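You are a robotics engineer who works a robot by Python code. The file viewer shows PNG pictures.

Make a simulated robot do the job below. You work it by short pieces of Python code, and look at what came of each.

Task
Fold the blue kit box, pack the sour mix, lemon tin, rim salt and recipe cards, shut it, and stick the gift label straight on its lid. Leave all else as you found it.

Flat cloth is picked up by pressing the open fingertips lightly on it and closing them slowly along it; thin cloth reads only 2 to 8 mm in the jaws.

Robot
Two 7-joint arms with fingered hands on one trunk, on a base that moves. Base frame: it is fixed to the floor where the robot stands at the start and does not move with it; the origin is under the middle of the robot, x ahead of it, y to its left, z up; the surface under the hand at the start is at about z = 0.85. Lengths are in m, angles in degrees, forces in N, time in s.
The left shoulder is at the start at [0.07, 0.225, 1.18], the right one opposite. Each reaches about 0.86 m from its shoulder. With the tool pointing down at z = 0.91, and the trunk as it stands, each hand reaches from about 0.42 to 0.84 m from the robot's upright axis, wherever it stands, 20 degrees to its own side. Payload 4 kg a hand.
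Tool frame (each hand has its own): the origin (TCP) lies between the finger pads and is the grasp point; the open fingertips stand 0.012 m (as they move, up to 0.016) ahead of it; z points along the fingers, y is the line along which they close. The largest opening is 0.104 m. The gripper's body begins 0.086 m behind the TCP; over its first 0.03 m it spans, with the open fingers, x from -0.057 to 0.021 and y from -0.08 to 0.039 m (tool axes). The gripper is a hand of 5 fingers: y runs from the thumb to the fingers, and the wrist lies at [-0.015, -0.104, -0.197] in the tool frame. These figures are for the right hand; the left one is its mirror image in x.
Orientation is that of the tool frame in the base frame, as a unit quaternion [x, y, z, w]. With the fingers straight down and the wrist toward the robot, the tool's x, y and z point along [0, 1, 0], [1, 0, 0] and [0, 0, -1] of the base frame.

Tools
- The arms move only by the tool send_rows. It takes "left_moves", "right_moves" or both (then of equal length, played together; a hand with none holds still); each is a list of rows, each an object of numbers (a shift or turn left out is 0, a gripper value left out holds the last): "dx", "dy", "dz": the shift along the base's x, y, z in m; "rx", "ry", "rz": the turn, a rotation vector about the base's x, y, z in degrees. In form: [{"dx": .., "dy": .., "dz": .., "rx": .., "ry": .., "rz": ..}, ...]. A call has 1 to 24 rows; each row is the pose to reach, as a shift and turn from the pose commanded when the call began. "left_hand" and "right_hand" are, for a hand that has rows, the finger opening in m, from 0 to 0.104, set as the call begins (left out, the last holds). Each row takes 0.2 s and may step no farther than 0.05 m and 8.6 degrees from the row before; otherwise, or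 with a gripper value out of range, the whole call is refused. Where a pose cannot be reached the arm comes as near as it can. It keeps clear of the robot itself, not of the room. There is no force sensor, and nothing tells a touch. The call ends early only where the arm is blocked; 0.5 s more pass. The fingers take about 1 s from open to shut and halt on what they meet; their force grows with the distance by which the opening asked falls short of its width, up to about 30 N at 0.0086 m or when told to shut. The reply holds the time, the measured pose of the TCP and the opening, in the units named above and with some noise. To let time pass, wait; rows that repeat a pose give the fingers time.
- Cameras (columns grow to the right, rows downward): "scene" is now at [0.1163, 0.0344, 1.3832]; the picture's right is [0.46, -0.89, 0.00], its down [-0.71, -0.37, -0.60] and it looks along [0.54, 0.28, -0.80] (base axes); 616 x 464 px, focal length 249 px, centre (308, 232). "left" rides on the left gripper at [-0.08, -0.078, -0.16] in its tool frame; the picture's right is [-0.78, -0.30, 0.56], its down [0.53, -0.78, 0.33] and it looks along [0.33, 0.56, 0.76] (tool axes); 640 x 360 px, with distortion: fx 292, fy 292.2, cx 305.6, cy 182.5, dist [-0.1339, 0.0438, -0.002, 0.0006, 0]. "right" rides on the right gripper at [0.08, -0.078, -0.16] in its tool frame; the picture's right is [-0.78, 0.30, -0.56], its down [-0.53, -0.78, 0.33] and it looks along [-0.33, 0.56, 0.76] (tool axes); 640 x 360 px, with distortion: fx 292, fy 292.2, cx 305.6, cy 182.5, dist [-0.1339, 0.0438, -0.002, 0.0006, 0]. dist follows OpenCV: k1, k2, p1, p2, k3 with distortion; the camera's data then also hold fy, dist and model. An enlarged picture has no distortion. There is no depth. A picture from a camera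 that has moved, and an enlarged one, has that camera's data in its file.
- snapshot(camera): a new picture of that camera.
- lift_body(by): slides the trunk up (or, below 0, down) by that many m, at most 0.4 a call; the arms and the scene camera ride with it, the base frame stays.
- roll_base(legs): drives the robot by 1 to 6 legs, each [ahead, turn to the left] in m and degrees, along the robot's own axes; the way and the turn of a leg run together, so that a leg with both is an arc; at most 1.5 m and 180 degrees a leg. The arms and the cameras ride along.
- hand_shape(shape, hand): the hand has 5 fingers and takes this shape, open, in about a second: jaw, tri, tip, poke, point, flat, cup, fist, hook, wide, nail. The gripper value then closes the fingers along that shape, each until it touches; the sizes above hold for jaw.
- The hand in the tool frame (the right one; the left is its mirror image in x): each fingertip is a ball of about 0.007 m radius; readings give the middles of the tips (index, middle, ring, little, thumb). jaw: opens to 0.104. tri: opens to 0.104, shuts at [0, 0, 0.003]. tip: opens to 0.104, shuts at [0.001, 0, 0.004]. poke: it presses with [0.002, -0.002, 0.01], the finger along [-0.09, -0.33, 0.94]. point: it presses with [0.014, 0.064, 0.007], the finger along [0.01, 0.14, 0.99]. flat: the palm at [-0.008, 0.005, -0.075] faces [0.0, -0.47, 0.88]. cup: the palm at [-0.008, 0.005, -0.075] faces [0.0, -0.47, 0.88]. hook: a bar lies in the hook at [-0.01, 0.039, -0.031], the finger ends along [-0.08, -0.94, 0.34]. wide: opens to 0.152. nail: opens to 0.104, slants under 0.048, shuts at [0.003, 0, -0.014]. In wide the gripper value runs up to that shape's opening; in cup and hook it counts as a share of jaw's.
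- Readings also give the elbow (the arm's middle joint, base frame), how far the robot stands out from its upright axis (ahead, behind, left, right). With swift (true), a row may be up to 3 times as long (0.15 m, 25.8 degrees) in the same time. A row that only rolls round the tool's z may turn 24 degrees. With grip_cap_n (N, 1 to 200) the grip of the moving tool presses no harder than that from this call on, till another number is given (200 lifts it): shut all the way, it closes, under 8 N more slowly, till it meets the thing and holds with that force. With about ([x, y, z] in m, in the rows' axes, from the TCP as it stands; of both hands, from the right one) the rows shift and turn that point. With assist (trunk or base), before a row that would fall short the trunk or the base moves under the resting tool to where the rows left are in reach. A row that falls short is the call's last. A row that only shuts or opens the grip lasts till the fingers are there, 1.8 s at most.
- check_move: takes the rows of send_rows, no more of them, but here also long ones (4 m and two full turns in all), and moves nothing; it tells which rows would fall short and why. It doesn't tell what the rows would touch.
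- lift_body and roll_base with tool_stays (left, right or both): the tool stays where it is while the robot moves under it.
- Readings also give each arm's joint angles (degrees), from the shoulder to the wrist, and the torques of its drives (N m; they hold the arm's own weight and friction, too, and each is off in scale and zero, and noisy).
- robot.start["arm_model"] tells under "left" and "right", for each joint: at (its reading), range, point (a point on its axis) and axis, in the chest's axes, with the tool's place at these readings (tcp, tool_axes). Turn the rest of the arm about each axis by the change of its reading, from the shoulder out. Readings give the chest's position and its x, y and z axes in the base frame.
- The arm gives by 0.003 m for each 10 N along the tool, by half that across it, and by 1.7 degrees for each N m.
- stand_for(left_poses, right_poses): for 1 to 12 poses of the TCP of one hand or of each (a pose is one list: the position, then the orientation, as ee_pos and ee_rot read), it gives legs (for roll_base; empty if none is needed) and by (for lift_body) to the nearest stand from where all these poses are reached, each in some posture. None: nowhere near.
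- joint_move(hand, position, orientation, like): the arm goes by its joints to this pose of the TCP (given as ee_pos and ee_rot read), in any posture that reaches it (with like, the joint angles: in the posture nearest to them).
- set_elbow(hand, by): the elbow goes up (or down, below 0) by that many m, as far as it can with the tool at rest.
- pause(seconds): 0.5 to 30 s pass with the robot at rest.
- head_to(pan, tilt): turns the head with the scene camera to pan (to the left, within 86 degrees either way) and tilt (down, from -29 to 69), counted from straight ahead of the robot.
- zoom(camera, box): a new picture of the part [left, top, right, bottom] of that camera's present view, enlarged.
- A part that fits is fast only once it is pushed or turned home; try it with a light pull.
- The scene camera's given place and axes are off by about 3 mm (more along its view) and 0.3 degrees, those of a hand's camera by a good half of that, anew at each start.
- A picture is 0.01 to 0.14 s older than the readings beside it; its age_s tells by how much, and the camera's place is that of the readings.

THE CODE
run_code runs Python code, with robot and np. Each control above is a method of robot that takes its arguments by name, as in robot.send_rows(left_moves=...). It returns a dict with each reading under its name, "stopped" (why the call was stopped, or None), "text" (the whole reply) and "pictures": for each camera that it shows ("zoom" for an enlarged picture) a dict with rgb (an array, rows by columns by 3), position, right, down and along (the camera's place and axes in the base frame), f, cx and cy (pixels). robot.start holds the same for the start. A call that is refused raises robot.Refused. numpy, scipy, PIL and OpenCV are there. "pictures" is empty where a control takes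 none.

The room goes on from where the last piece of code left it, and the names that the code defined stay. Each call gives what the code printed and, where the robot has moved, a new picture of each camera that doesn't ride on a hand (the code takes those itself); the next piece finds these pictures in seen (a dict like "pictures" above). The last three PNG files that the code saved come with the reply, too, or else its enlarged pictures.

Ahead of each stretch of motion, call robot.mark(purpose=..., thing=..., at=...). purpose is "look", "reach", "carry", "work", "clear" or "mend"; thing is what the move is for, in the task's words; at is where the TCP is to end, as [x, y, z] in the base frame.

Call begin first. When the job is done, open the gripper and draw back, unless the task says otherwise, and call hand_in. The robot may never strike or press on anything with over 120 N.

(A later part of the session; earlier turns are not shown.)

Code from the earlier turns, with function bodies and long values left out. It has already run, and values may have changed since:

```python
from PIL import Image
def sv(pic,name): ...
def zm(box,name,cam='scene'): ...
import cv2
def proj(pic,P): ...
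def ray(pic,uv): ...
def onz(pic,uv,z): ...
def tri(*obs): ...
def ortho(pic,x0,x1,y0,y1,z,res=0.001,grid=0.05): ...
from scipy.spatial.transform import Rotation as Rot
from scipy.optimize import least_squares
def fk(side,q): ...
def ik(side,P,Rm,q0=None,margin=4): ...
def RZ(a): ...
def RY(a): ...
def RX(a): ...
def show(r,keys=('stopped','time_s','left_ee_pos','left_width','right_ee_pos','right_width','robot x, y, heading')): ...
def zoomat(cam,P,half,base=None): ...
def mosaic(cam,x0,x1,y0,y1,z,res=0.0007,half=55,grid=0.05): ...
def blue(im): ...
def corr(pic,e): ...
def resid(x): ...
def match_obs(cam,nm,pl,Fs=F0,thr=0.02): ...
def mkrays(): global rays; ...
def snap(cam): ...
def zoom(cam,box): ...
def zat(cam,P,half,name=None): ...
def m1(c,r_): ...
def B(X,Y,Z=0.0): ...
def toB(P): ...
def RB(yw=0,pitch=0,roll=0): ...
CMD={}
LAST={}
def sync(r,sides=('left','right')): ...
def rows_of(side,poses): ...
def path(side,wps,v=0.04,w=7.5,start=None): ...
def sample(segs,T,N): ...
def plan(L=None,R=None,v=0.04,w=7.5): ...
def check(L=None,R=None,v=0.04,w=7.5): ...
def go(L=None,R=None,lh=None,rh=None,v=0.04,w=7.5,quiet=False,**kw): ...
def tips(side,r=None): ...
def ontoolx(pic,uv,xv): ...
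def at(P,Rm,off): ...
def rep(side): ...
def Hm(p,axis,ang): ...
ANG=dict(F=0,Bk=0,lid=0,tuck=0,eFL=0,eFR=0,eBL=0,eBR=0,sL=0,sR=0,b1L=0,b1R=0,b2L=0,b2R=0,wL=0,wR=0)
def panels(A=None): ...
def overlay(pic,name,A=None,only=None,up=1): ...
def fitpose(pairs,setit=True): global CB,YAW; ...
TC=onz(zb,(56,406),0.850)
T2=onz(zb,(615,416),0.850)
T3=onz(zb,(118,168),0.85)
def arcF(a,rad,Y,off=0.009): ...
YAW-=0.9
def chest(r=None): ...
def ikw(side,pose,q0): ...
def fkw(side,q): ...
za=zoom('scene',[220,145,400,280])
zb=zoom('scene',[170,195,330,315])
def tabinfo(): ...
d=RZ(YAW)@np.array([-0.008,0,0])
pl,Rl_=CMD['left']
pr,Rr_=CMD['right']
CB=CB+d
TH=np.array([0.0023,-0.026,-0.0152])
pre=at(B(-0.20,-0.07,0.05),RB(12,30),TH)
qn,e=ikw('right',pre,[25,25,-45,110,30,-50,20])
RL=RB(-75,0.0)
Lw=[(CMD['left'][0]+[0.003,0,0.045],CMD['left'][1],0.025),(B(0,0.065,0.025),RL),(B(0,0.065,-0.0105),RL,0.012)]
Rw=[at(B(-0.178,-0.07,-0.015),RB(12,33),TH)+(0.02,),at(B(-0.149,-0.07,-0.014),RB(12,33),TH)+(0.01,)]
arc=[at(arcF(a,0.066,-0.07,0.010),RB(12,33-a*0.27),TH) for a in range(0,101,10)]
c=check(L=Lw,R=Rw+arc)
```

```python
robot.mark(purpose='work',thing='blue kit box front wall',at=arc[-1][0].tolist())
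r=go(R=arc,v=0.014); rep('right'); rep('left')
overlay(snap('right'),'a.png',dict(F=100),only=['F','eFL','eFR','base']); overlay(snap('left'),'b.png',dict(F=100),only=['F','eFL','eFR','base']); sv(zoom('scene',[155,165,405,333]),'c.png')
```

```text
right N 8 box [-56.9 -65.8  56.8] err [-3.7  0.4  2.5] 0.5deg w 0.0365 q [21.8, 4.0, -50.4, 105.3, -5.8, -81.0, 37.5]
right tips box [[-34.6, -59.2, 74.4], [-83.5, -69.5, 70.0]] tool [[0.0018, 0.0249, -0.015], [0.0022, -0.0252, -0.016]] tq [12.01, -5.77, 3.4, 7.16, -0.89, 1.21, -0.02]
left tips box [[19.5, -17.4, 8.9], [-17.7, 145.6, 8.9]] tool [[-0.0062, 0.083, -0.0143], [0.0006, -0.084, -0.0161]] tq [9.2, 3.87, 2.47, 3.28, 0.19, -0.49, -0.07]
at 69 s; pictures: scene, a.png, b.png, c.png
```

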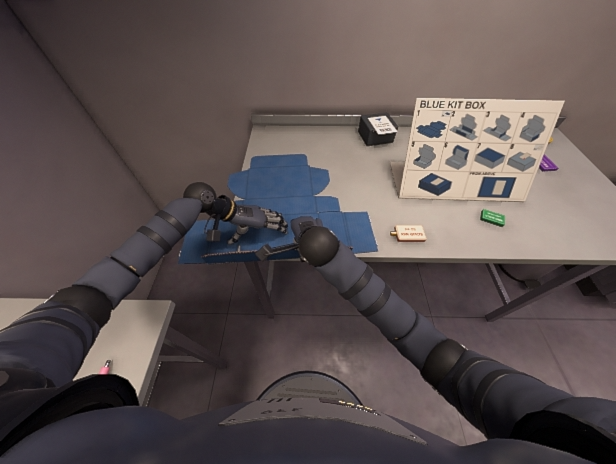

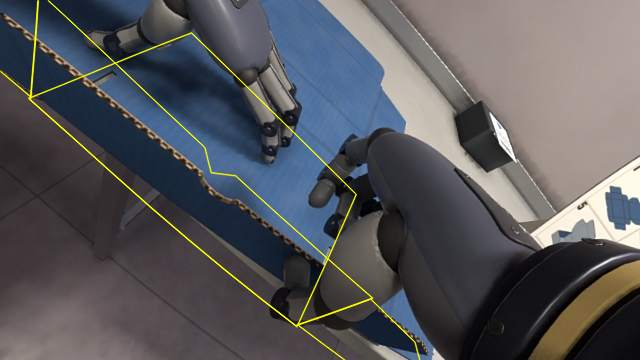

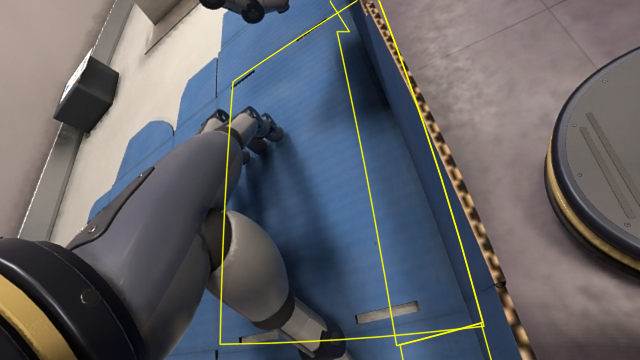

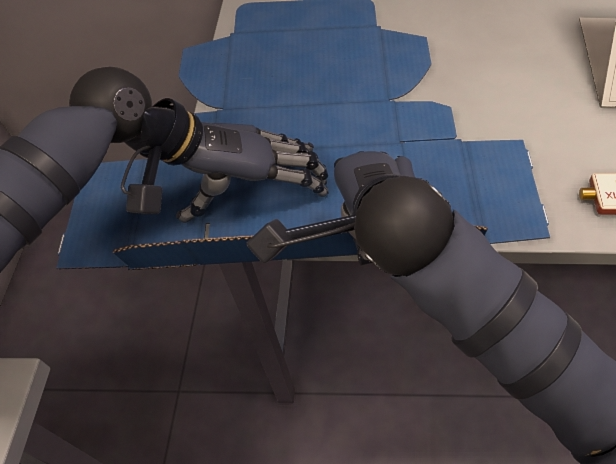

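```python
def Tpan(A):
    A={**ANG,**A}; T={'base':np.eye(4)}
    T['F']=Hm([-82.2,0,0],[0,1,0],A['F']); T['Bk']=Hm([82.2,0,0],[0,-1,0],A['Bk']); T['lid']=T['Bk']@Hm([160,0,0],[0,-1,0],A['lid']); T['tuck']=T['lid']@Hm([320,0,0],[0,-1,0],A['tuck'])
    for s,n_ in((1,'L'),(-1,'R')):
        T['eF'+n_]=T['F']@Hm([0,123*s,0],[s,0,0],A['eF'+n_]); T['eB'+n_]=T['Bk']@Hm([0,123*s,0],[s,0,0],A['eB'+n_]); T['w'+n_]=T['lid']@Hm([0,115*s,0],[s,0,0],A['w'+n_])
        T['s'+n_]=Hm([0,124.5*s,0],[s,0,0],A['s'+n_]); T['i'+n_]=T['s'+n_]@Hm([0,204.9*s,0],[s,0,0],A['b1'+n_])@Hm([0,211.7*s,0],[s,0,0],A['b2'+n_])
    return T
def PP(panel,X,Y,N=0,A=None):
    """world point of blank point (X,Y) mm, N mm off the inner face"""
    return B(*((Tpan(A or {})[panel]@[X,Y,N,1])[:3]/1000))
def fit(obs,angs=(),pose=True,setit=True):
    global CB,YAW
    def f(x):
        c=np.r_[x[0],x[1],CB[2]] if pose else CB; yw=x[2] if pose else YAW
        A={a:x[3+i] for i,a in enumerate(angs)}
        for n_ in 'LR':
            if 'b1'+n_ in A and 'b2'+n_ not in A: A['b2'+n_]=A['b1'+n_]
        T=Tpan(A); out=[]
        for pic,uv,pn,P in obs:
            W=c+RZ(yw)@((T[pn]@[P[0],P[1],0,1])[:3]/1000)+[0,0,-0.001]
            out+=list((proj(pic,W)[0][0]-uv)/pic['f']*np.linalg.norm(W-pic['position'])*1000)
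        return np.r_[out,(x-x0)*0.002]
    x0=np.array([CB[0],CB[1],YAW]+[ANG[a] for a in angs],float); s=least_squares(f,x0,x_scale=[.001,.001,1]+[1]*len(angs))
    print('pose',np.round(s.x[:3],4),{a:round(s.x[3+i],1) for i,a in enumerate(angs)},'res',np.round(s.fun[:2*len(obs)],1))
    if setit:
        if pose: CB=np.r_[s.x[:2],CB[2]]; YAW=s.x[2]
        for i,a in enumerate(angs):
            ANG[a]=s.x[3+i]
            if a[:2]=='b1' and 'b2'+a[2] not in angs: ANG['b2'+a[2]]=s.x[3+i]
zc=zoom('scene',[155,165,405,333]); hr=snap('right')
ANG['F']=75
fit([(zc,(428,38),'base',(289.3,-184)),(zc,(186,47),'base',(289.3,184)),(zc,(523,139),'base',(76,-287)),(zc,(550,238),'base',(-76,-287)),(zc,(452,106),'base',(142,-200)),(hr,(203,175),'F',(-160,11)),(hr,(247,207),'F',(-160,-11)),(zc,(113,252),'eFL',(-142,200))],['F','eFL'])
tabinfo(); rep('right'); rep('left'); overlay(zc,'a.png',up=2)
```

```text
pose [0.2183 0.3743 9.8026] {'F': np.float64(78.3), 'eFL': np.float64(-2.2)} res [ 0.8 -1.8 -0.9  1.7  1.6  0.5  1.1 -1.6  0.6  0.8  0.5 -0.1 -5.  -3.
  2.1  0.2]
table corner [-58. 174.  -2.] front pt [ -88. -182.   -2.] left pt [116. 161.  -2.]
right tips box [[-56.9, -52.5, 74.4], [-106.5, -58.7, 70.0]] tool [[0.0018, 0.0249, -0.015], [0.0022, -0.0252, -0.016]] tq [12.01, -5.77, 3.4, 7.16, -0.89, 1.21, -0.02]
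left tips box [[0.4, -15.3, 8.9], [-23.3, 150.2, 8.9]] tool [[-0.0062, 0.083, -0.0143], [0.0006, -0.084, -0.0161]] tq [9.2, 3.87, 2.47, 3.28, 0.19, -0.49, -0.07]
at 69 s; pictures: a.png
```

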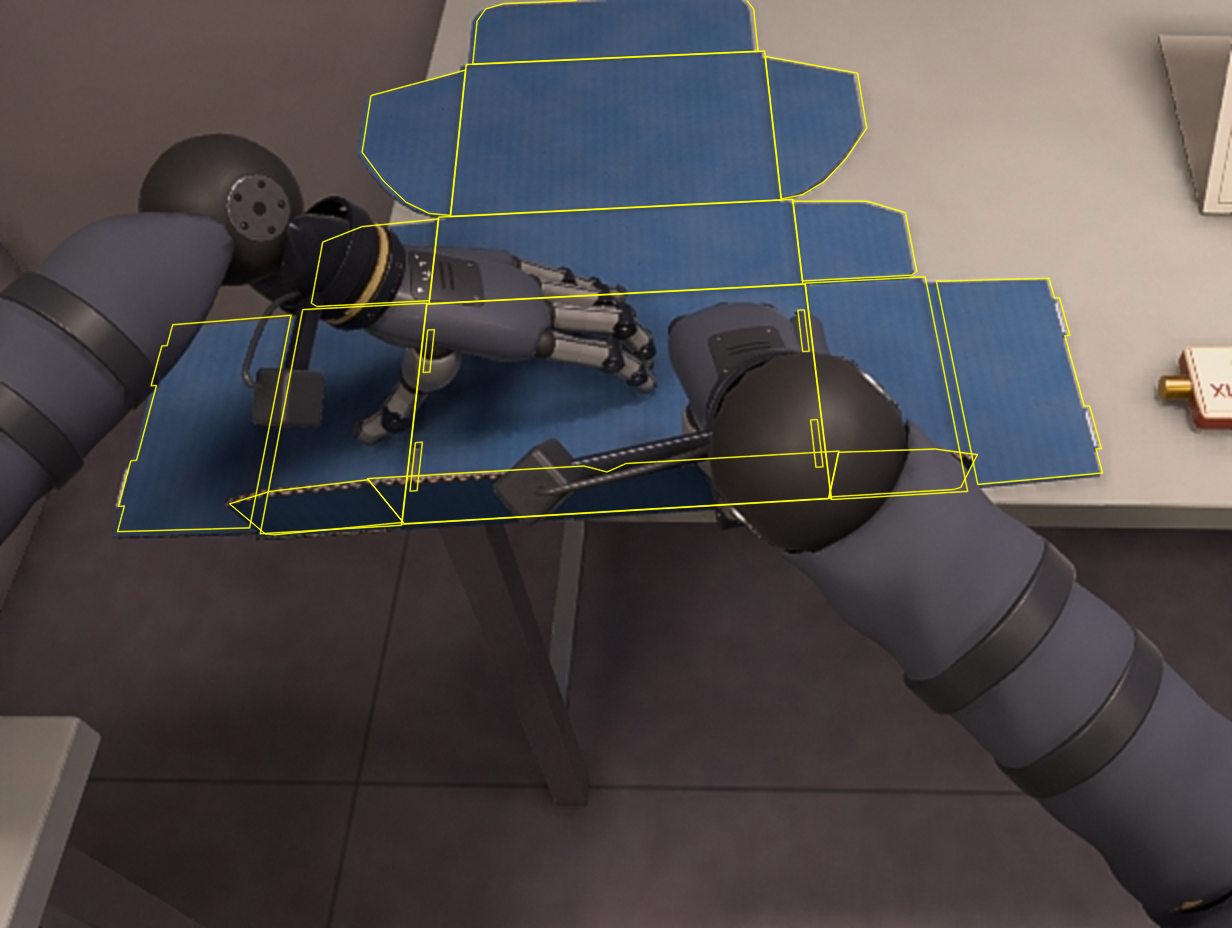

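```python
def give(side):
    r=LAST['r']; e=np.array(r[side+'_ee_pos'])-CMD[side][0]; Rm=CMD[side][1]
    rv=np.degrees(Rot.from_matrix(Rot.from_quat(r[side+'_ee_rot']).as_matrix()@Rm.T).as_rotvec())
    print(side,'give tool mm',np.round(Rm.T@e*1000,1),'rot tool deg',np.round(Rm.T@rv,2),'box mm',np.round(RZ(-YAW)@e*1000,1))
give('left'); give('right'); print(np.round([toB(p)*1000 for p in tips('left')],1))
```

```text
left give tool mm [ 3.5  1.8 -4.2] rot tool deg [-0.6   0.13 -0.18] box mm [ 3.7 -1.1  4.2]
right give tool mm [ 1.5 -3.1 -2.8] rot tool deg [-0.12  0.41 -0.31] box mm [-3.6  1.   2.5]
[[  0.4 -15.3   8.9]
 [ 17.9 -13.6   8.8]
 [ 34.  -10.3  11.9]
 [ 50.    0.2  32.7]
 [-23.3 150.2   8.9]]
at 69 s; pictures: none, as the robot has not moved
```

```python
LOG=[]
_send=robot.send_rows
robot.mark(purpose='work',thing='blue kit box front wall',at=at(arcF(115,0.068,-0.057,0.010),RB(7,0),TH)[0].tolist())
pl,Rl_=CMD['left']
r=go(L=[(pl+[0,0,-0.004],Rl_@Rot.from_euler('x',0.6,degrees=True).as_matrix())],v=0.002); give('left')
arc=[at(arcF(a,rad,-0.057,0.010),RB(7,6-(a-80)*0.2),TH) for a,rad in ((85,0.071),(95,0.069),(105,0.068),(115,0.068))]
r=go(R=arc,v=0.010); rep('right'); rep('left'); give('left'); give('right')
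zc=zoom('scene',[155,165,405,333]); hr=snap('right')
overlay(zc,'a.png',dict(F=115,eFL=0),up=2); overlay(hr,'b.png',dict(F=115,eFL=0),only=['F','eFL','eFR','base'])
```

```text
left N 2 box [-8.9 66.4 -7.4] err [ 3.7 -1.5  7.1] 1.6deg w 0.1519 q [31.4, 35.7, -37.9, 81.8, 74.9, -65.4, -53.7]
left give tool mm [ 2.9  2.6 -7.1] rot tool deg [-1.49  0.42 -0.3 ] box mm [ 3.4 -2.1  7.1]
right N 5 box [-40.9 -54.4  51.9] err [-4.4  1.   1.7] 0.4deg w 0.036 q [29.1, -1.1, -46.4, 93.1, 1.4, -83.4, 33.3]
right tips box [[-16.2, -49.5, 66.5], [-68.1, -56.2, 66.1]] tool [[0.0018, 0.0249, -0.015], [0.0017, -0.0274, -0.0138]] tq [13.07, -5.58, 3.71, 5.93, -0.73, 1.13, 0.02]
left tips box [[0.6, -16.5, 8.0], [-24.4, 148.6, 6.4]] tool [[-0.0062, 0.083, -0.0143], [-0.001, -0.0839, -0.0149]] tq [6.97, 4.55, 0.63, 2.05, -0.53, -0.83, 0.08]
left give tool mm [ 3.6  3.  -7.1] rot tool deg [-1.38  0.44 -0.07] box mm [ 4.1 -2.4  7.1]
right give tool mm [ 2.2 -4.  -1.6] rot tool deg [-0.11  0.05 -0.35] box mm [-4.2  1.7  1.7]
at 72 s; pictures: scene, a.png, b.png
```

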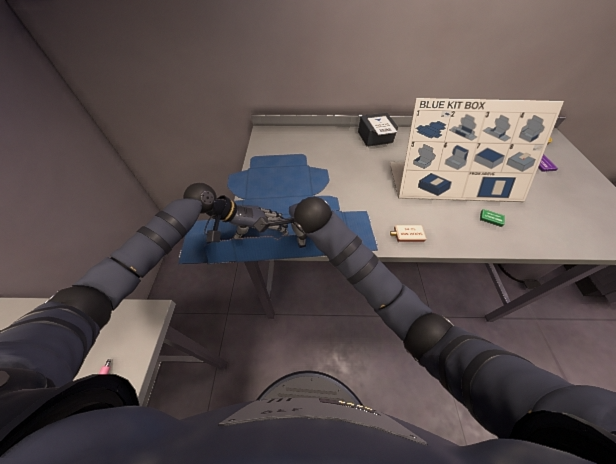

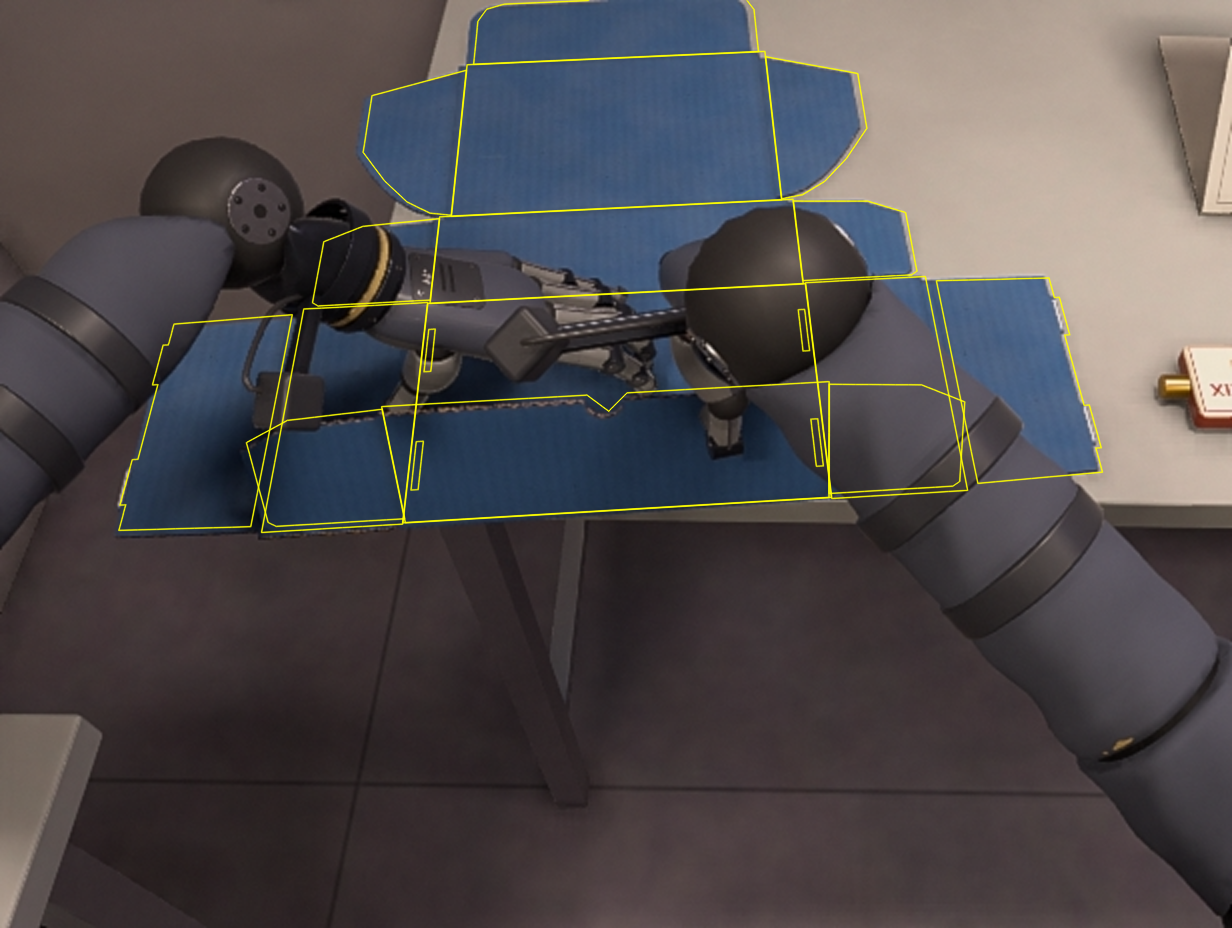

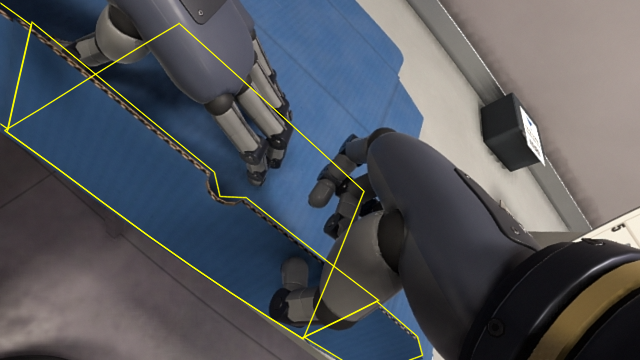

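```python
robot.mark(purpose='clear',thing='blue kit box front wall',at=at(arcF(70,0.068,-0.057,0.010),RB(7,8),TH)[0].tolist())
arc=[at(arcF(a,0.068,-0.057,0.010),RB(7,6-(a-80)*0.2),TH) for a in (100,85,70)]
r=go(R=arc,v=0.018); rep('right'); give('right')
zc=zoom('scene',[155,165,405,333]); hr=snap('right'); hl=snap('left')
overlay(zc,'a.png',dict(F=90,eFL=0),up=2); overlay(hr,'b.png',dict(F=90,eFL=0),only=['F','eFL','eFR','base'])
```

```text
right N 3 box [-88.1 -53.1  49.3] err [-1.6  2.6  0.3] 0.4deg w 0.0361 q [19.8, 4.9, -52.2, 106.3, -9.3, -79.1, 40.0]
right tips box [[-65.9, -48.7, 67.7], [-115.7, -54.7, 60.2]] tool [[0.0018, 0.0249, -0.015], [0.0017, -0.0258, -0.0147]] tq [9.8, -4.49, 2.27, 6.15, -0.54, 0.6, -0.02]
right give tool mm [ 2.9 -0.8 -0.4] rot tool deg [-0.24  0.24  0.26] box mm [-1.2  2.8  0.3]
at 74 s; pictures: scene, a.png, b.png
```

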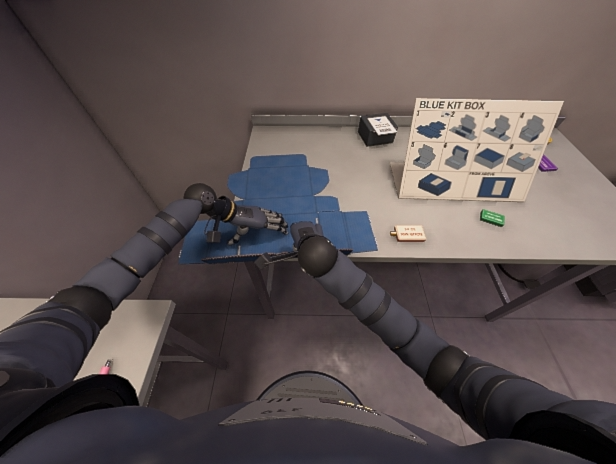

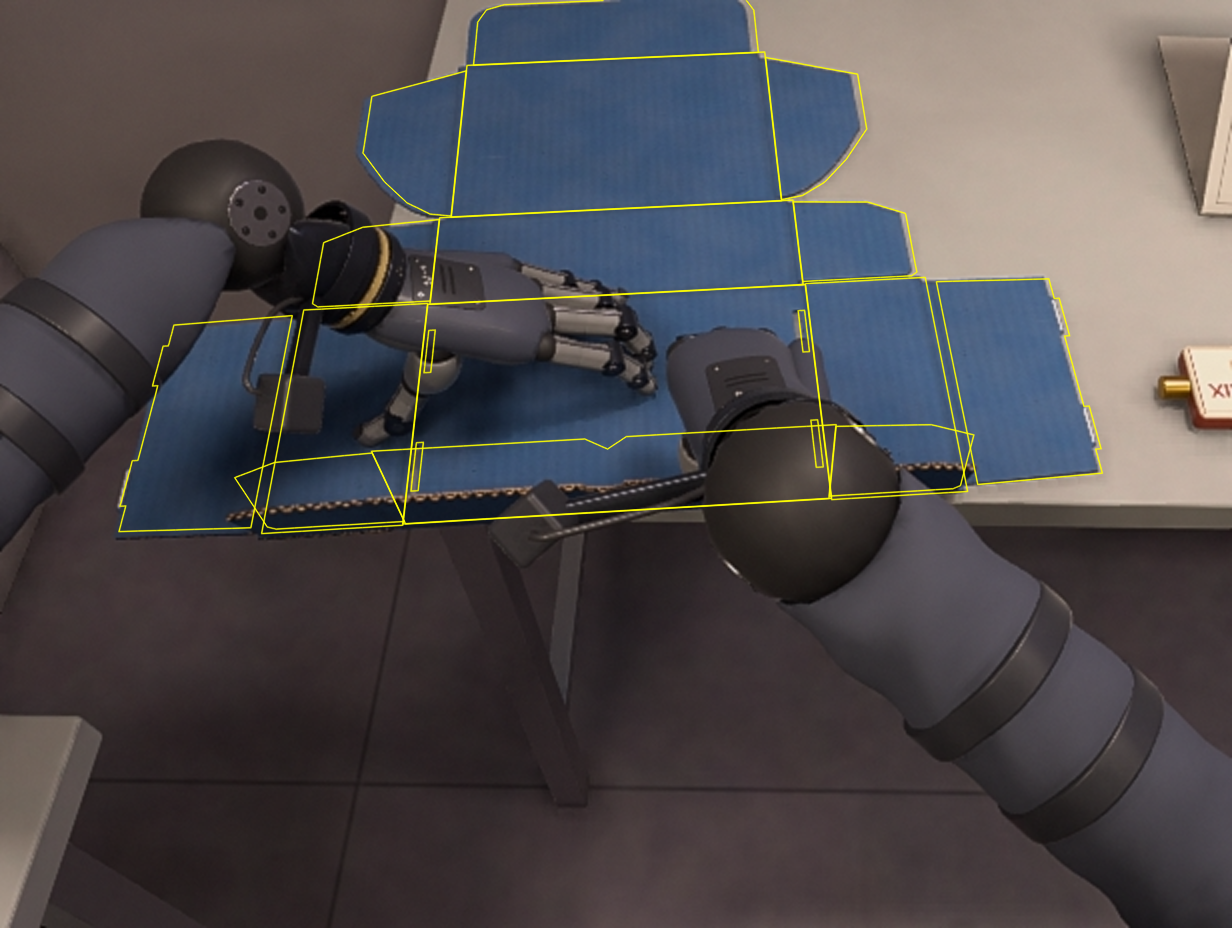

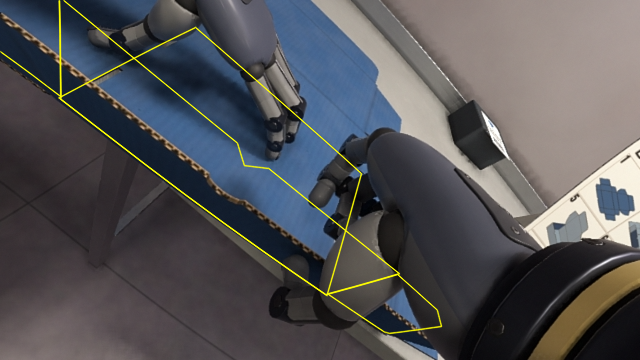

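```python
arc=[at(arcF(a,0.068,-0.057,0.010),RB(7,6-(a-80)*0.3),TH) for a in (58,45)]
r=go(R=arc,v=0.018); rep('right'); give('right')
zc=zoom('scene',[155,165,405,333]); hr=snap('right'); hl=snap('left')
overlay(zc,'a.png',dict(F=45,eFL=0),up=2); overlay(hr,'b.png',dict(F=45,eFL=0),only=['F','eFL','eFR','base'])
```

```text
right N 2 box [-109.   -54.6   31.3] err [-1.2  0.9 -2.5] 0.5deg w 0.036 q [13.0, 9.1, -55.9, 109.8, -20.4, -70.2, 45.9]
right tips box [[-89.7, -50.6, 52.7], [-137.9, -56.4, 38.2]] tool [[0.0018, 0.0249, -0.015], [0.0017, -0.0258, -0.0147]] tq [7.68, -3.07, 2.22, 5.71, -0.68, 0.6, 0.05]
right give tool mm [ 1.2 -1.5  2.2] rot tool deg [0.27 0.28 0.26] box mm [-1.   1.1 -2.5]
at 75 s; pictures: scene, a.png, b.png
```

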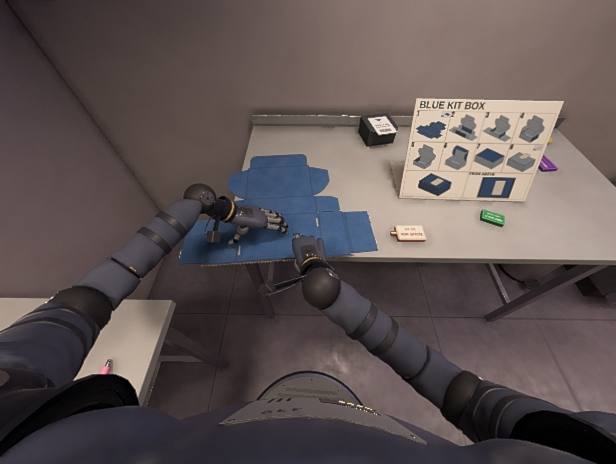

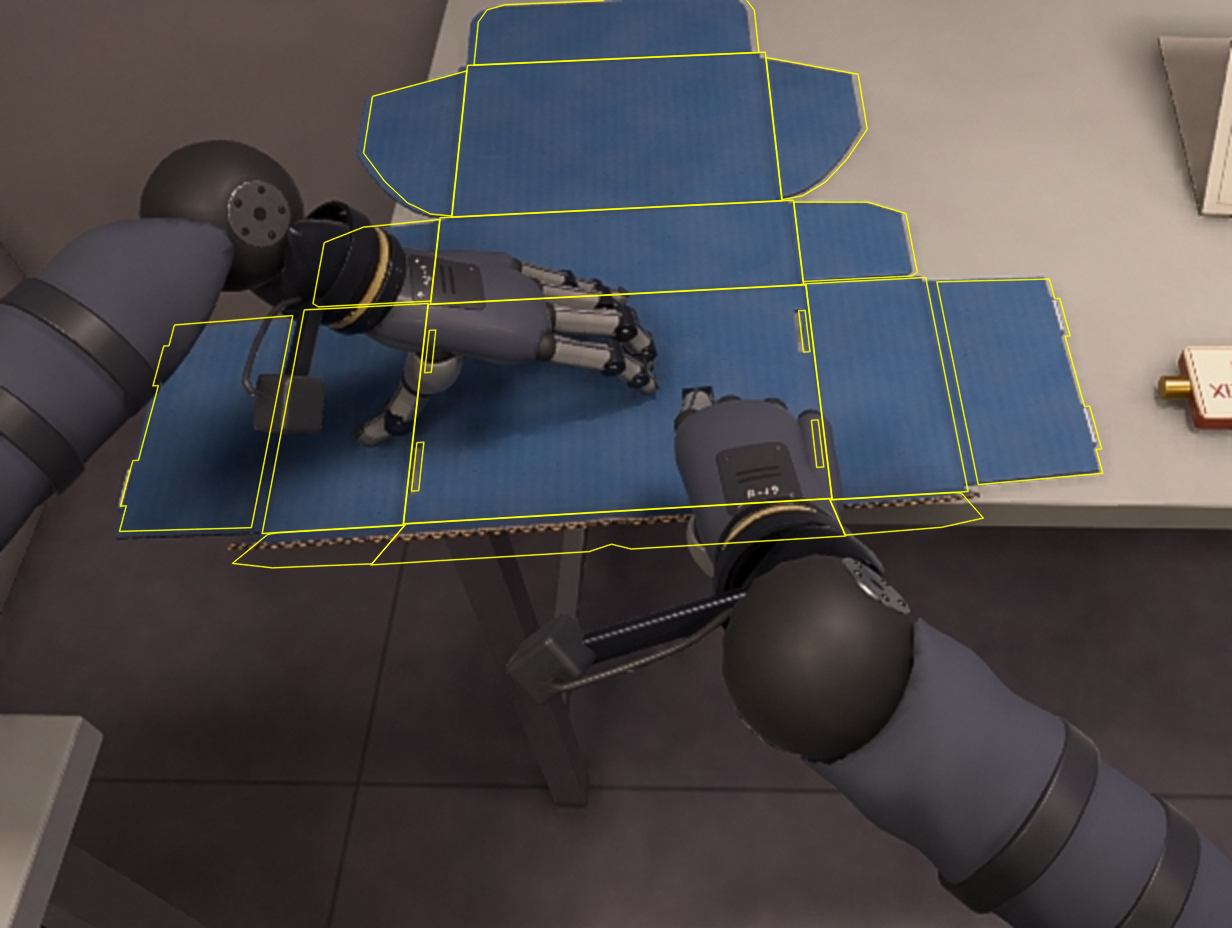

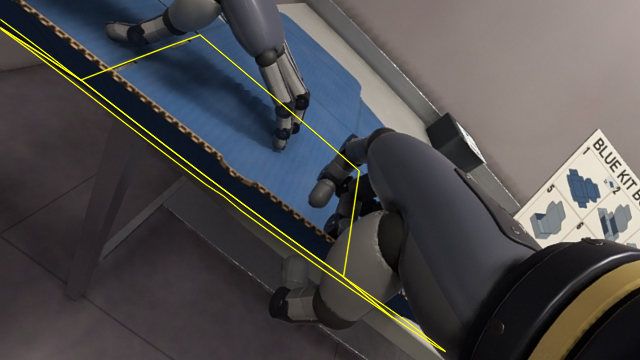

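```python
fit([(zc,(426,38),'base',(289.3,-184)),(zc,(183,47),'base',(289.3,184)),(zc,(521,139),'base',(76,-287)),(zc,(549,237),'base',(-76,-287)),(zc,(450,106),'base',(142,-200)),(hr,(221,160),'F',(-160,11)),(hr,(260,187),'F',(-160,-11)),(zc,(114,274),'eFL',(-142,200)),(zc,(490,247),'eFR',(-142,-200))],['F','eFL','eFR'])
overlay(hl,'a.png'); overlay(hr,'b.png',only=['F','eFL','eFR','base']); tabinfo()
```

```text
pose [ 0.218   0.3764 10.1447] {'F': np.float64(56.1), 'eFL': np.float64(-1.6), 'eFR': np.float64(0.5)} res [ 0.3 -1.6  0.8  3.2  1.5 -0.3  0.3 -1.8  0.6  0.5 -0.1 -0.7 -2.  -0.8
 -0.1  0.  -0.9  0.1]
table corner [-57. 172.  -2.] front pt [ -89. -183.   -2.] left pt [117. 158.  -2.]
at 75 s; pictures: a.png, b.png
```

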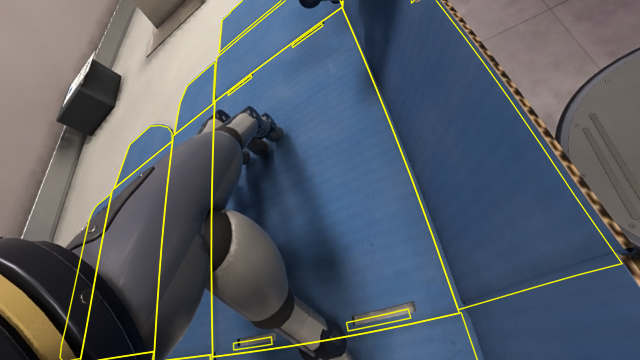

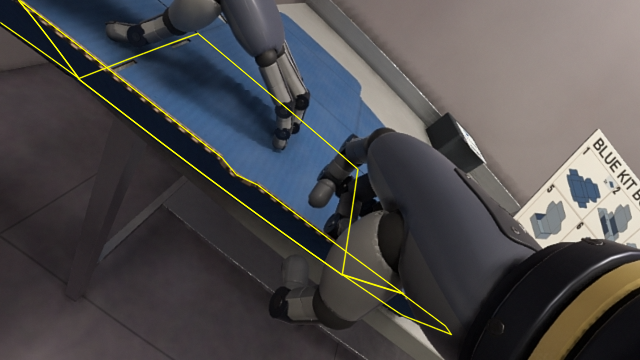

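```python
RL=RB(-80,-0.5); pl,Rl_=CMD['left']
Lw=[(pl+[0,0,0.022],Rl_,0.012),(B(0.05,0.06,0.008),RL,0.025),(B(0.05,0.06,-0.0135),RL,0.008)]
def pitF(a): return 8-(a-80)*0.12
arc=[at(arcF(a,0.066,-0.065,0.010),RB(7,pitF(a)),TH) for a in range(55,156,10)]
c=check(L=Lw,R=arc)
if 'every row is in reach' in c['text']:
    robot.mark(purpose='work',thing='blue kit box front wall',at=arc[-1][0].tolist())
    r=go(L=Lw); give('left'); rep('left')
    r=go(R=arc,v=0.013); rep('right'); give('right'); give('left')
    zc=zoom('scene',[155,165,405,333]); hr=snap('right'); hl=snap('left')
    overlay(zc,'a.png',dict(F=150),up=2); overlay(hr,'b.png',dict(F=150),only=['F','eFL','eFR','base']); overlay(hl,'c.png',dict(F=150),only=['F','eFL','eFR','base'])
```

```text
8 rows; every row is in reach
left fingertips at the last pose, as now bent (base frame): [[0.281, 0.364, 0.852], [0.297, 0.37, 0.85], [0.313, 0.375, 0.854], [0.328, 0.386, 0.875], [0.229, 0.523, 0.854]]
right fingertips at the last pose, as now bent (base frame): [[0.251, 0.323, 0.887], [0.227, 0.304, 0.92], [0.229, 0.288, 0.929], [0.232, 0.276, 0.935], [0.202, 0.308, 0.889]]
left N 8 box [51.5 59.8 -8. ] err [1.5 0.1 5.5] 1.0deg w 0.1519 q [40.9, 28.1, -38.6, 63.7, 75.8, -67.8, -62.2]
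left give tool mm [ 1.4  0.4 -5.5] rot tool deg [-0.9   0.28 -0.14] box mm [ 1.5 -0.2  5.5]
left tips box [[59.9, -22.9, 6.8], [35.9, 142.2, 7.6]] tool [[-0.0062, 0.083, -0.0143], [-0.0008, -0.0837, -0.0162]] tq [9.82, 2.17, 1.57, 3.52, -0.19, 0.2, -0.08]
right N 10 box [ -1.8 -63.7  31.1] err [-1.1  0.2  9.8] 0.5deg w 0.0372 q [32.9, -2.0, -45.6, 81.9, 3.7, -75.4, 32.5]
right tips box [[23.0, -59.1, 45.7], [-27.1, -65.7, 47.9]] tool [[0.0018, 0.0249, -0.015], [0.0011, -0.0257, -0.0163]] tq [9.58, -1.7, 2.42, 1.28, -0.81, 1.02, 0.05]
right give tool mm [ 0.5 -1.1 -9.8] rot tool deg [0.01 0.4  0.31] box mm [-1.   0.4  9.8]
left give tool mm [ 0.1  1.2 -6.7] rot tool deg [-1.05  0.48 -0.48] box mm [ 0.3 -1.2  6.7]
at 79 s; pictures: scene, a.png, b.png, c.png
```

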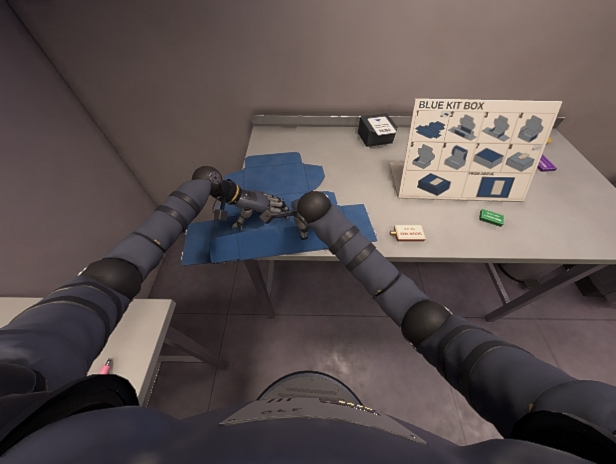

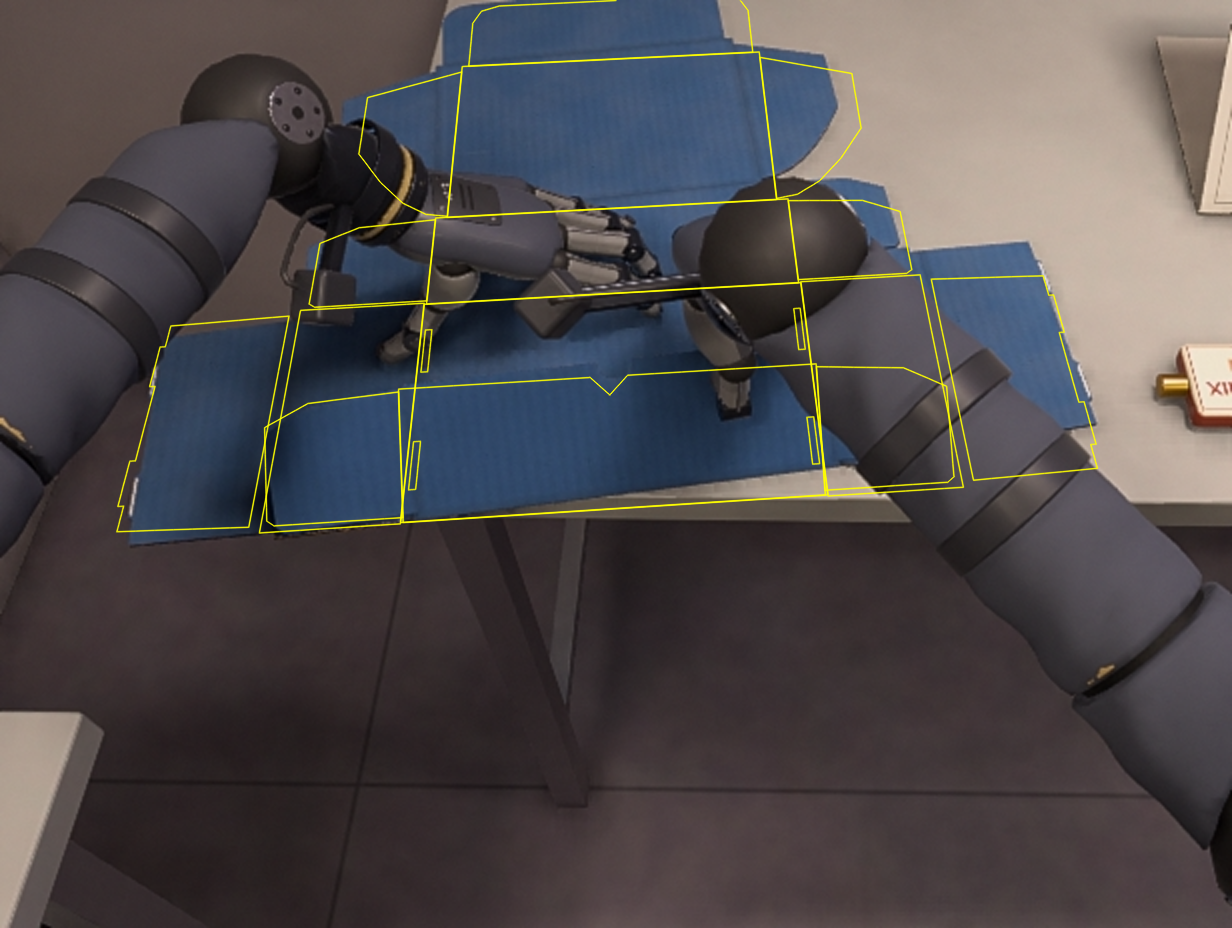

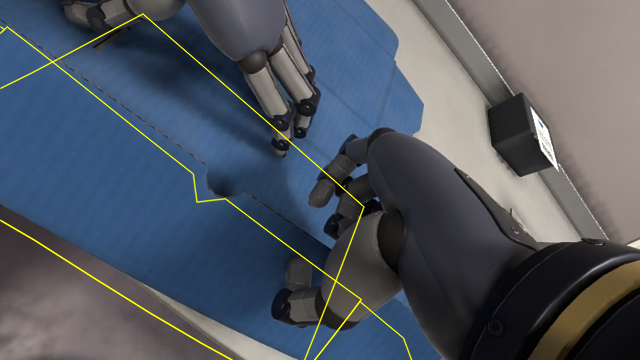

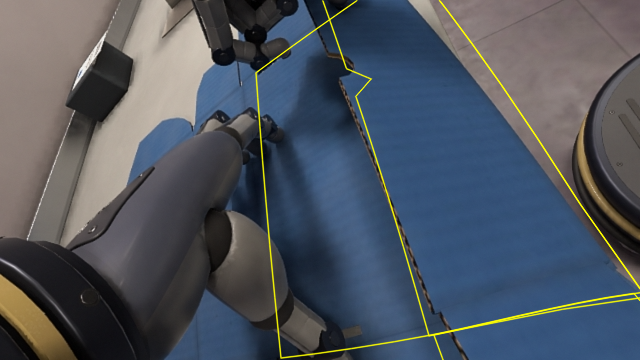

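```python
ANG['F']=135
za=zoom('scene',[220,145,400,280]); sv(za,'a.png'); zb=zoom('scene',[170,180,330,300]); sv(zb,'b.png'); sv(hr,'c.png')
```

```text
at 79 s; pictures: a.png, b.png, c.png
```

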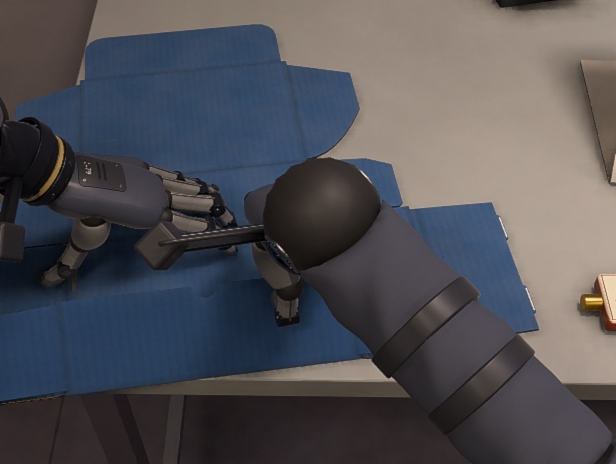

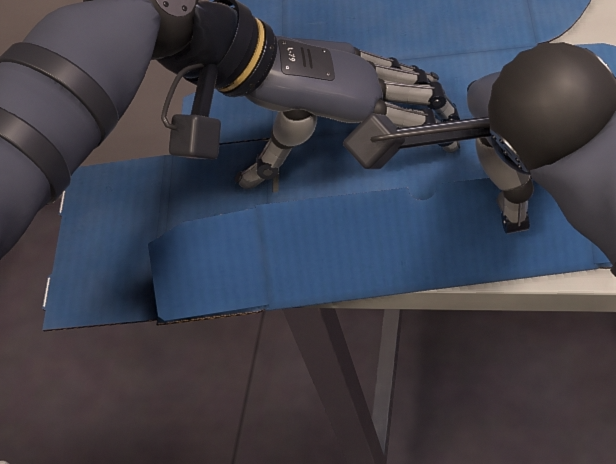

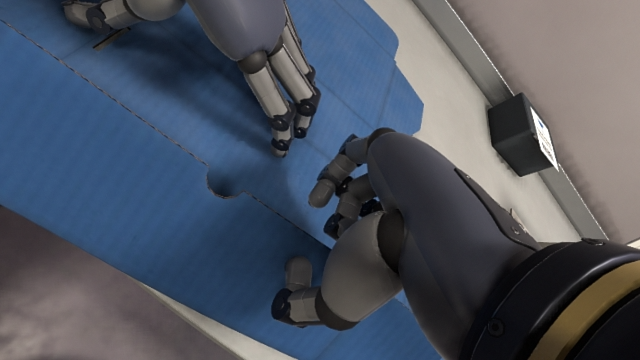

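```python
fit([(za,(349,73),'base',(289.3,-184)),(za,(17,103),'base',(289.3,184)),(za,(492,203),'base',(76,-287)),(za,(538,330),'base',(-76,-287)),(za,(390,164),'base',(142,-200)),(hr,(209,165),'F',(-160,11)),(hr,(249,193),'F',(-160,-11)),(zb,(149,242),'eFL',(-142,200)),(zb,(406,188),'F',(-160,11))],['F','eFL'])
tabinfo(); rep('right'); rep('left')
```

```text
pose [ 0.2309  0.3762 14.0635] {'F': np.float64(137.8), 'eFL': np.float64(-5.9)} res [ 1.7 -0.6 -0.   1.2 -0.7 -0.8  0.2 -1.4  1.3 -0.2 -0.7  1.3 -3.6 -0.8
 -0.2 -0.3  0.6 -1.3]
table corner [-57. 179.  -2.] front pt [-114. -173.   -2.] left pt [115. 153.  -2.]
right tips box [[6.5, -57.1, 45.7], [-44.0, -60.3, 47.9]] tool [[0.0018, 0.0249, -0.015], [0.0011, -0.0257, -0.0163]] tq [9.58, -1.7, 2.42, 1.28, -0.81, 1.02, 0.05]
left tips box [[45.3, -23.0, 8.0], [33.0, 141.4, 7.3]] tool [[-0.0057, 0.0816, -0.0141], [0.0009, -0.0831, -0.0149]] tq [9.49, 2.81, 0.99, 3.44, -0.09, -0.98, -0.08]
at 79 s; pictures: none, as the robot has not moved
```

```python
arc=[at(arcF(a,0.066,-0.062,0.010),RB(3,pitF(a)),TH) for a in (135,115,95,75,58)]
robot.mark(purpose='clear',thing='blue kit box front wall',at=arc[-1][0].tolist())
r=go(R=arc,v=0.022); rep('right'); give('right')
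zc=zoom('scene',[155,165,405,333]); hr=snap('right'); hl=snap('left')
overlay(zc,'a.png',dict(F=80,eFL=0),up=2); sv(hr,'b.png'); sv(hl,'c.png')
```

```text
right N 5 box [-97.4 -61.3  42. ] err [-0.6  1.4  1.5] 0.4deg w 0.0352 q [18.8, 7.5, -51.6, 106.7, -10.3, -74.8, 40.2]
right tips box [[-76.0, -58.4, 61.5], [-125.2, -61.3, 52.1]] tool [[0.0018, 0.0249, -0.015], [0.0014, -0.0253, -0.0152]] tq [8.43, -2.78, 2.08, 4.5, -0.3, 0.35, -0.11]
right give tool mm [ 1.5  0.1 -1.5] rot tool deg [-0.33 -0.18  0.14] box mm [-0.2  1.5  1.5]
at 81 s; pictures: scene, a.png, b.png, c.png
```

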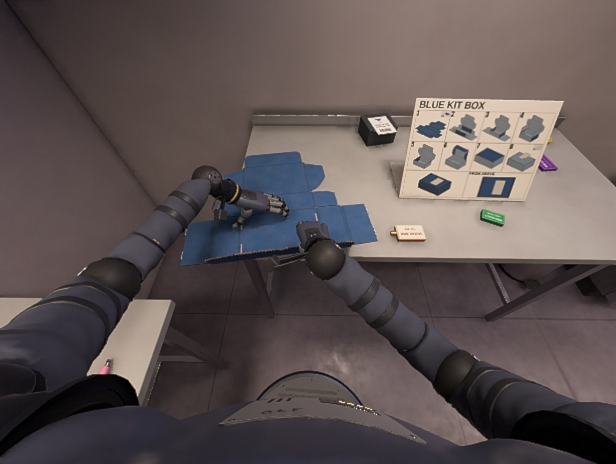

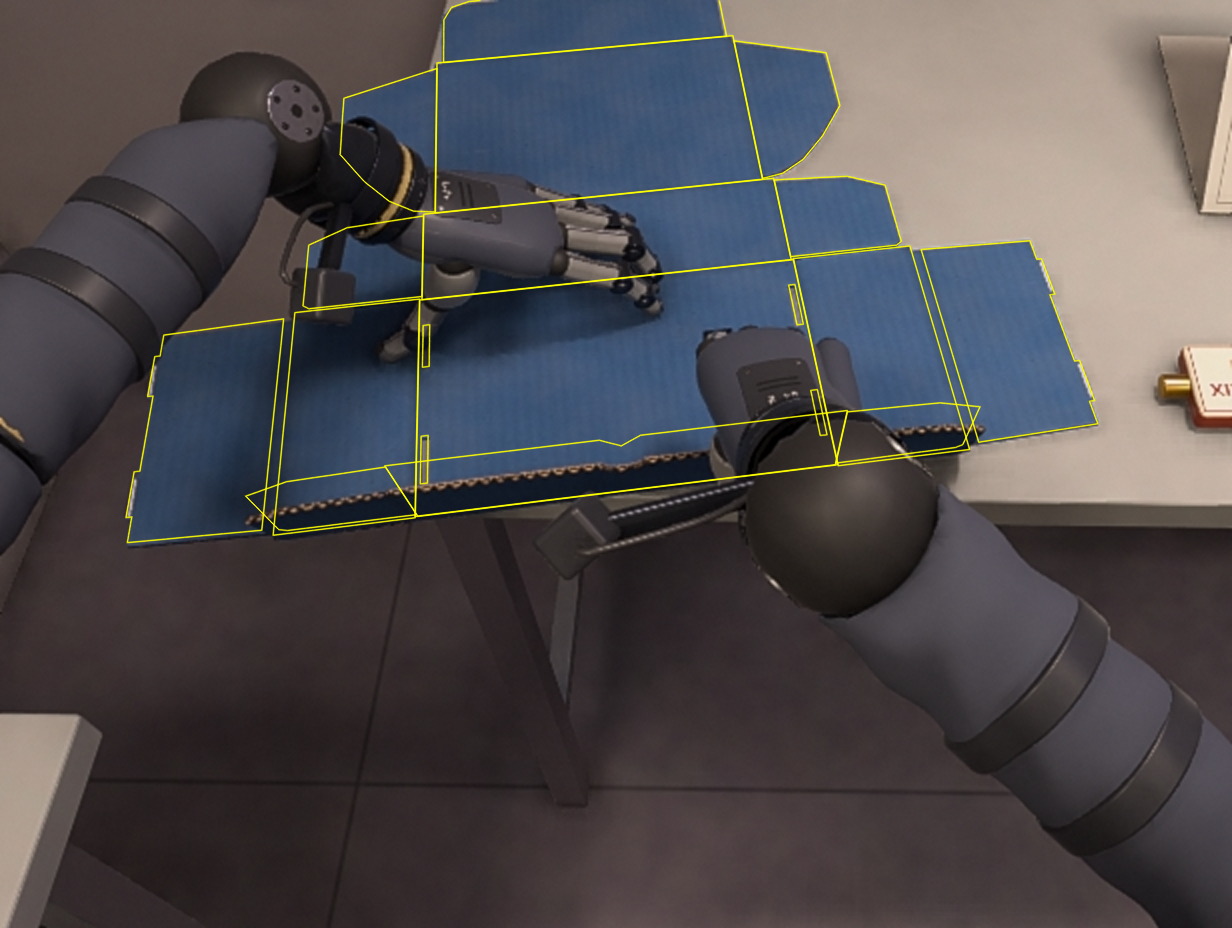

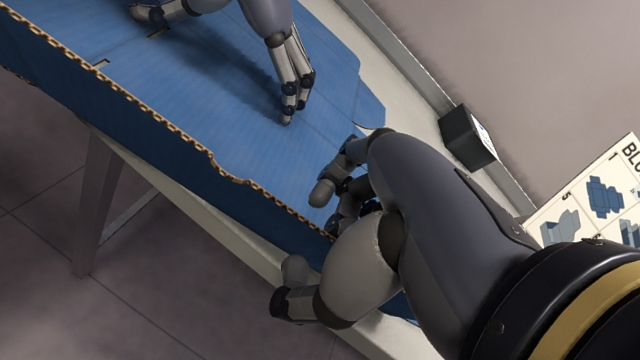

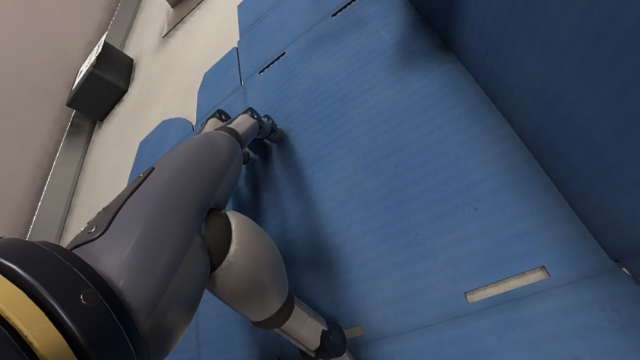

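```python
ANG['F']=68
fit([(hr,(210,153),'F',(-160,11)),(hr,(248,182),'F',(-160,-11)),(zc,(123,261),'eFL',(-142,200)),(zc,(493,215),'eFR',(-142,-200))],['F','eFL','eFR'],pose=False)
overlay(hr,'a.png',only=['F','eFL','eFR','base']); sv(zoom('left',[400,150,640,330]),'b.png')
```

```text
pose [ 0.2309  0.3762 14.0635] {'F': np.float64(71.0), 'eFL': np.float64(-3.4), 'eFR': np.float64(-2.7)} res [ 0.2  0.7 -0.9 -1.1  0.1 -0.  -1.1  0.2]
at 81 s; pictures: a.png, b.png
```

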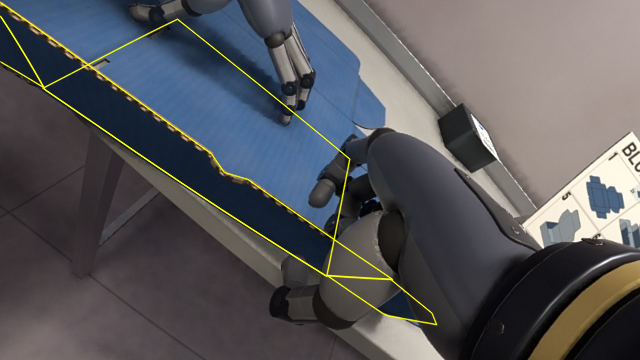

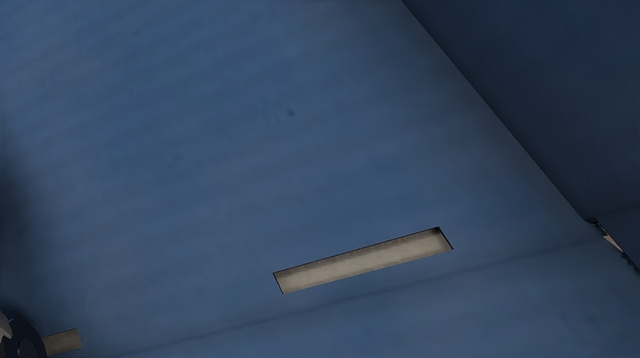

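```python
def fchain(mcp,tip,l=(0.044,0.024,0.0155),couple=0.7):
    # planar finger in the tool y-z plane, flexing toward -y
    d=np.array(tip[1:])-np.array(mcp[1:])
    def f(a):
        an=np.cumsum([a[0],a[1],couple*a[1]]); return (np.array(l)[:,None]*np.stack([np.cos(an),np.sin(an)],1)).sum(0)-d
    s=least_squares(f,[0.8,0.6],bounds=([-0.5,0],[3,2.2])); an=np.cumsum([s.x[0],s.x[1],couple*s.x[1]])
    P=np.array(mcp[1:])+np.cumsum(np.array(l)[:,None]*np.stack([np.cos(an),np.sin(an)],1),0); P[-1]=tip[1:]
    xs=np.linspace(mcp[0],tip[0],4)[1:]
    return [np.array(mcp)]+[np.r_[x_,p] for x_,p in zip(xs,P)]
def handmodel(side,ft,fine=True):
    ft=np.array(ft,float).copy(); m=-1 if side=='left' else 1; ft[:,0]*=m; S=[]
    def cap(a,b,ra,rb,nm):
        n_=max(2,int(np.linalg.norm(np.array(a)-b)/0.008)+1)
        for t in np.linspace(0,1,n_): S.append((np.array(a)+(np.array(b)-a)*t,ra+(rb-ra)*t,nm))
    for i,(mc,l) in enumerate((((0.010,0.022,-0.071),(0.044,0.024,0.0155)),((-0.009,0.024,-0.073),(0.046,0.026,0.0155)),((-0.028,0.021,-0.075),(0.044,0.024,0.0155)),((-0.046,0.014,-0.079),(0.036,0.02,0.014)))):
        c=fchain(mc,ft[i],l); nm='imrl'[i]
        cap(c[0],c[1],0.0105,0.010,nm+'1');cap(c[1],c[2],0.010,0.009,nm+'2');cap(c[2],c[3],0.0085,0.0075,nm+'3')
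    b=np.array([0.004,-0.030,-0.092]); t=ft[4]; mcp=b+(t-b)*0.42+[0,-0.008,0]; ip=b+(t-b)*0.76+[0,-0.008,0]
    if t[2]<-0.008 and t[1]>-0.04 and abs(t[0])<0.01: mcp=np.array([0.003,t[1]-0.02,-0.058]); ip=np.array([0.002,t[1]-0.021,-0.027])
    cap(b,mcp,0.018,0.015,'t1');cap(mcp,ip,0.011,0.010,'t2');cap(ip,t,0.0095,0.008,'t3')
    for x_ in (0.004,-0.018,-0.04): cap([x_,0.014,-0.082],[x_*0.7-0.005,-0.04,-0.12],0.016,0.021,'palm')
    cap([-0.015,-0.055,-0.133],[-0.015,-0.08,-0.165],0.03,0.036,'cuff'); S.append((np.array([-0.015,-0.104,-0.197]),0.05,'wrist'))
    S.append((np.array([0.083,-0.083,-0.168]),0.025,'cam')); cap([0.083,-0.083,-0.168],[0.0,-0.085,-0.17],0.01,0.01,'camarm')
    C_=np.array([s[0] for s in S]); C_[:,0]*=m
    return C_,np.array([s[1] for s in S]),[s[2] for s in S]
def drawhand(im,pic,H,pose,up=1,col=(0,255,0)):
    W=pose[0]+H[0]@pose[1].T; uv,zz=proj(pic,W)
    for (u,v),z_,r_ in zip(uv,zz,H[1]):
        if z_>0.03: cv2.circle(im,(int(u*up),int(v*up)),int(r_*pic['f']/z_*up),col,1,cv2.LINE_AA)
def cur(side):
    r=LAST['r']; return np.array(r[side+'_ee_pos']),Rot.from_quat(r[side+'_ee_rot']).as_matrix()
for pic,nm in ((zoom('scene',[185,155,365,290]),'a.png'),(snap('right'),'b.png')):
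    im=cv2.resize(np.asarray(pic['rgb']).astype(np.uint8),None,fx=2,fy=2)
    for s in ('left','right'):
        H=handmodel(s,LAST['r'][s+'_fingertips']); drawhand(im,pic,(H[0][::2],H[1][::2]),cur(s),2)
    Image.fromarray(im).save(nm)
```

```text
at 81 s; pictures: a.png, b.png
```

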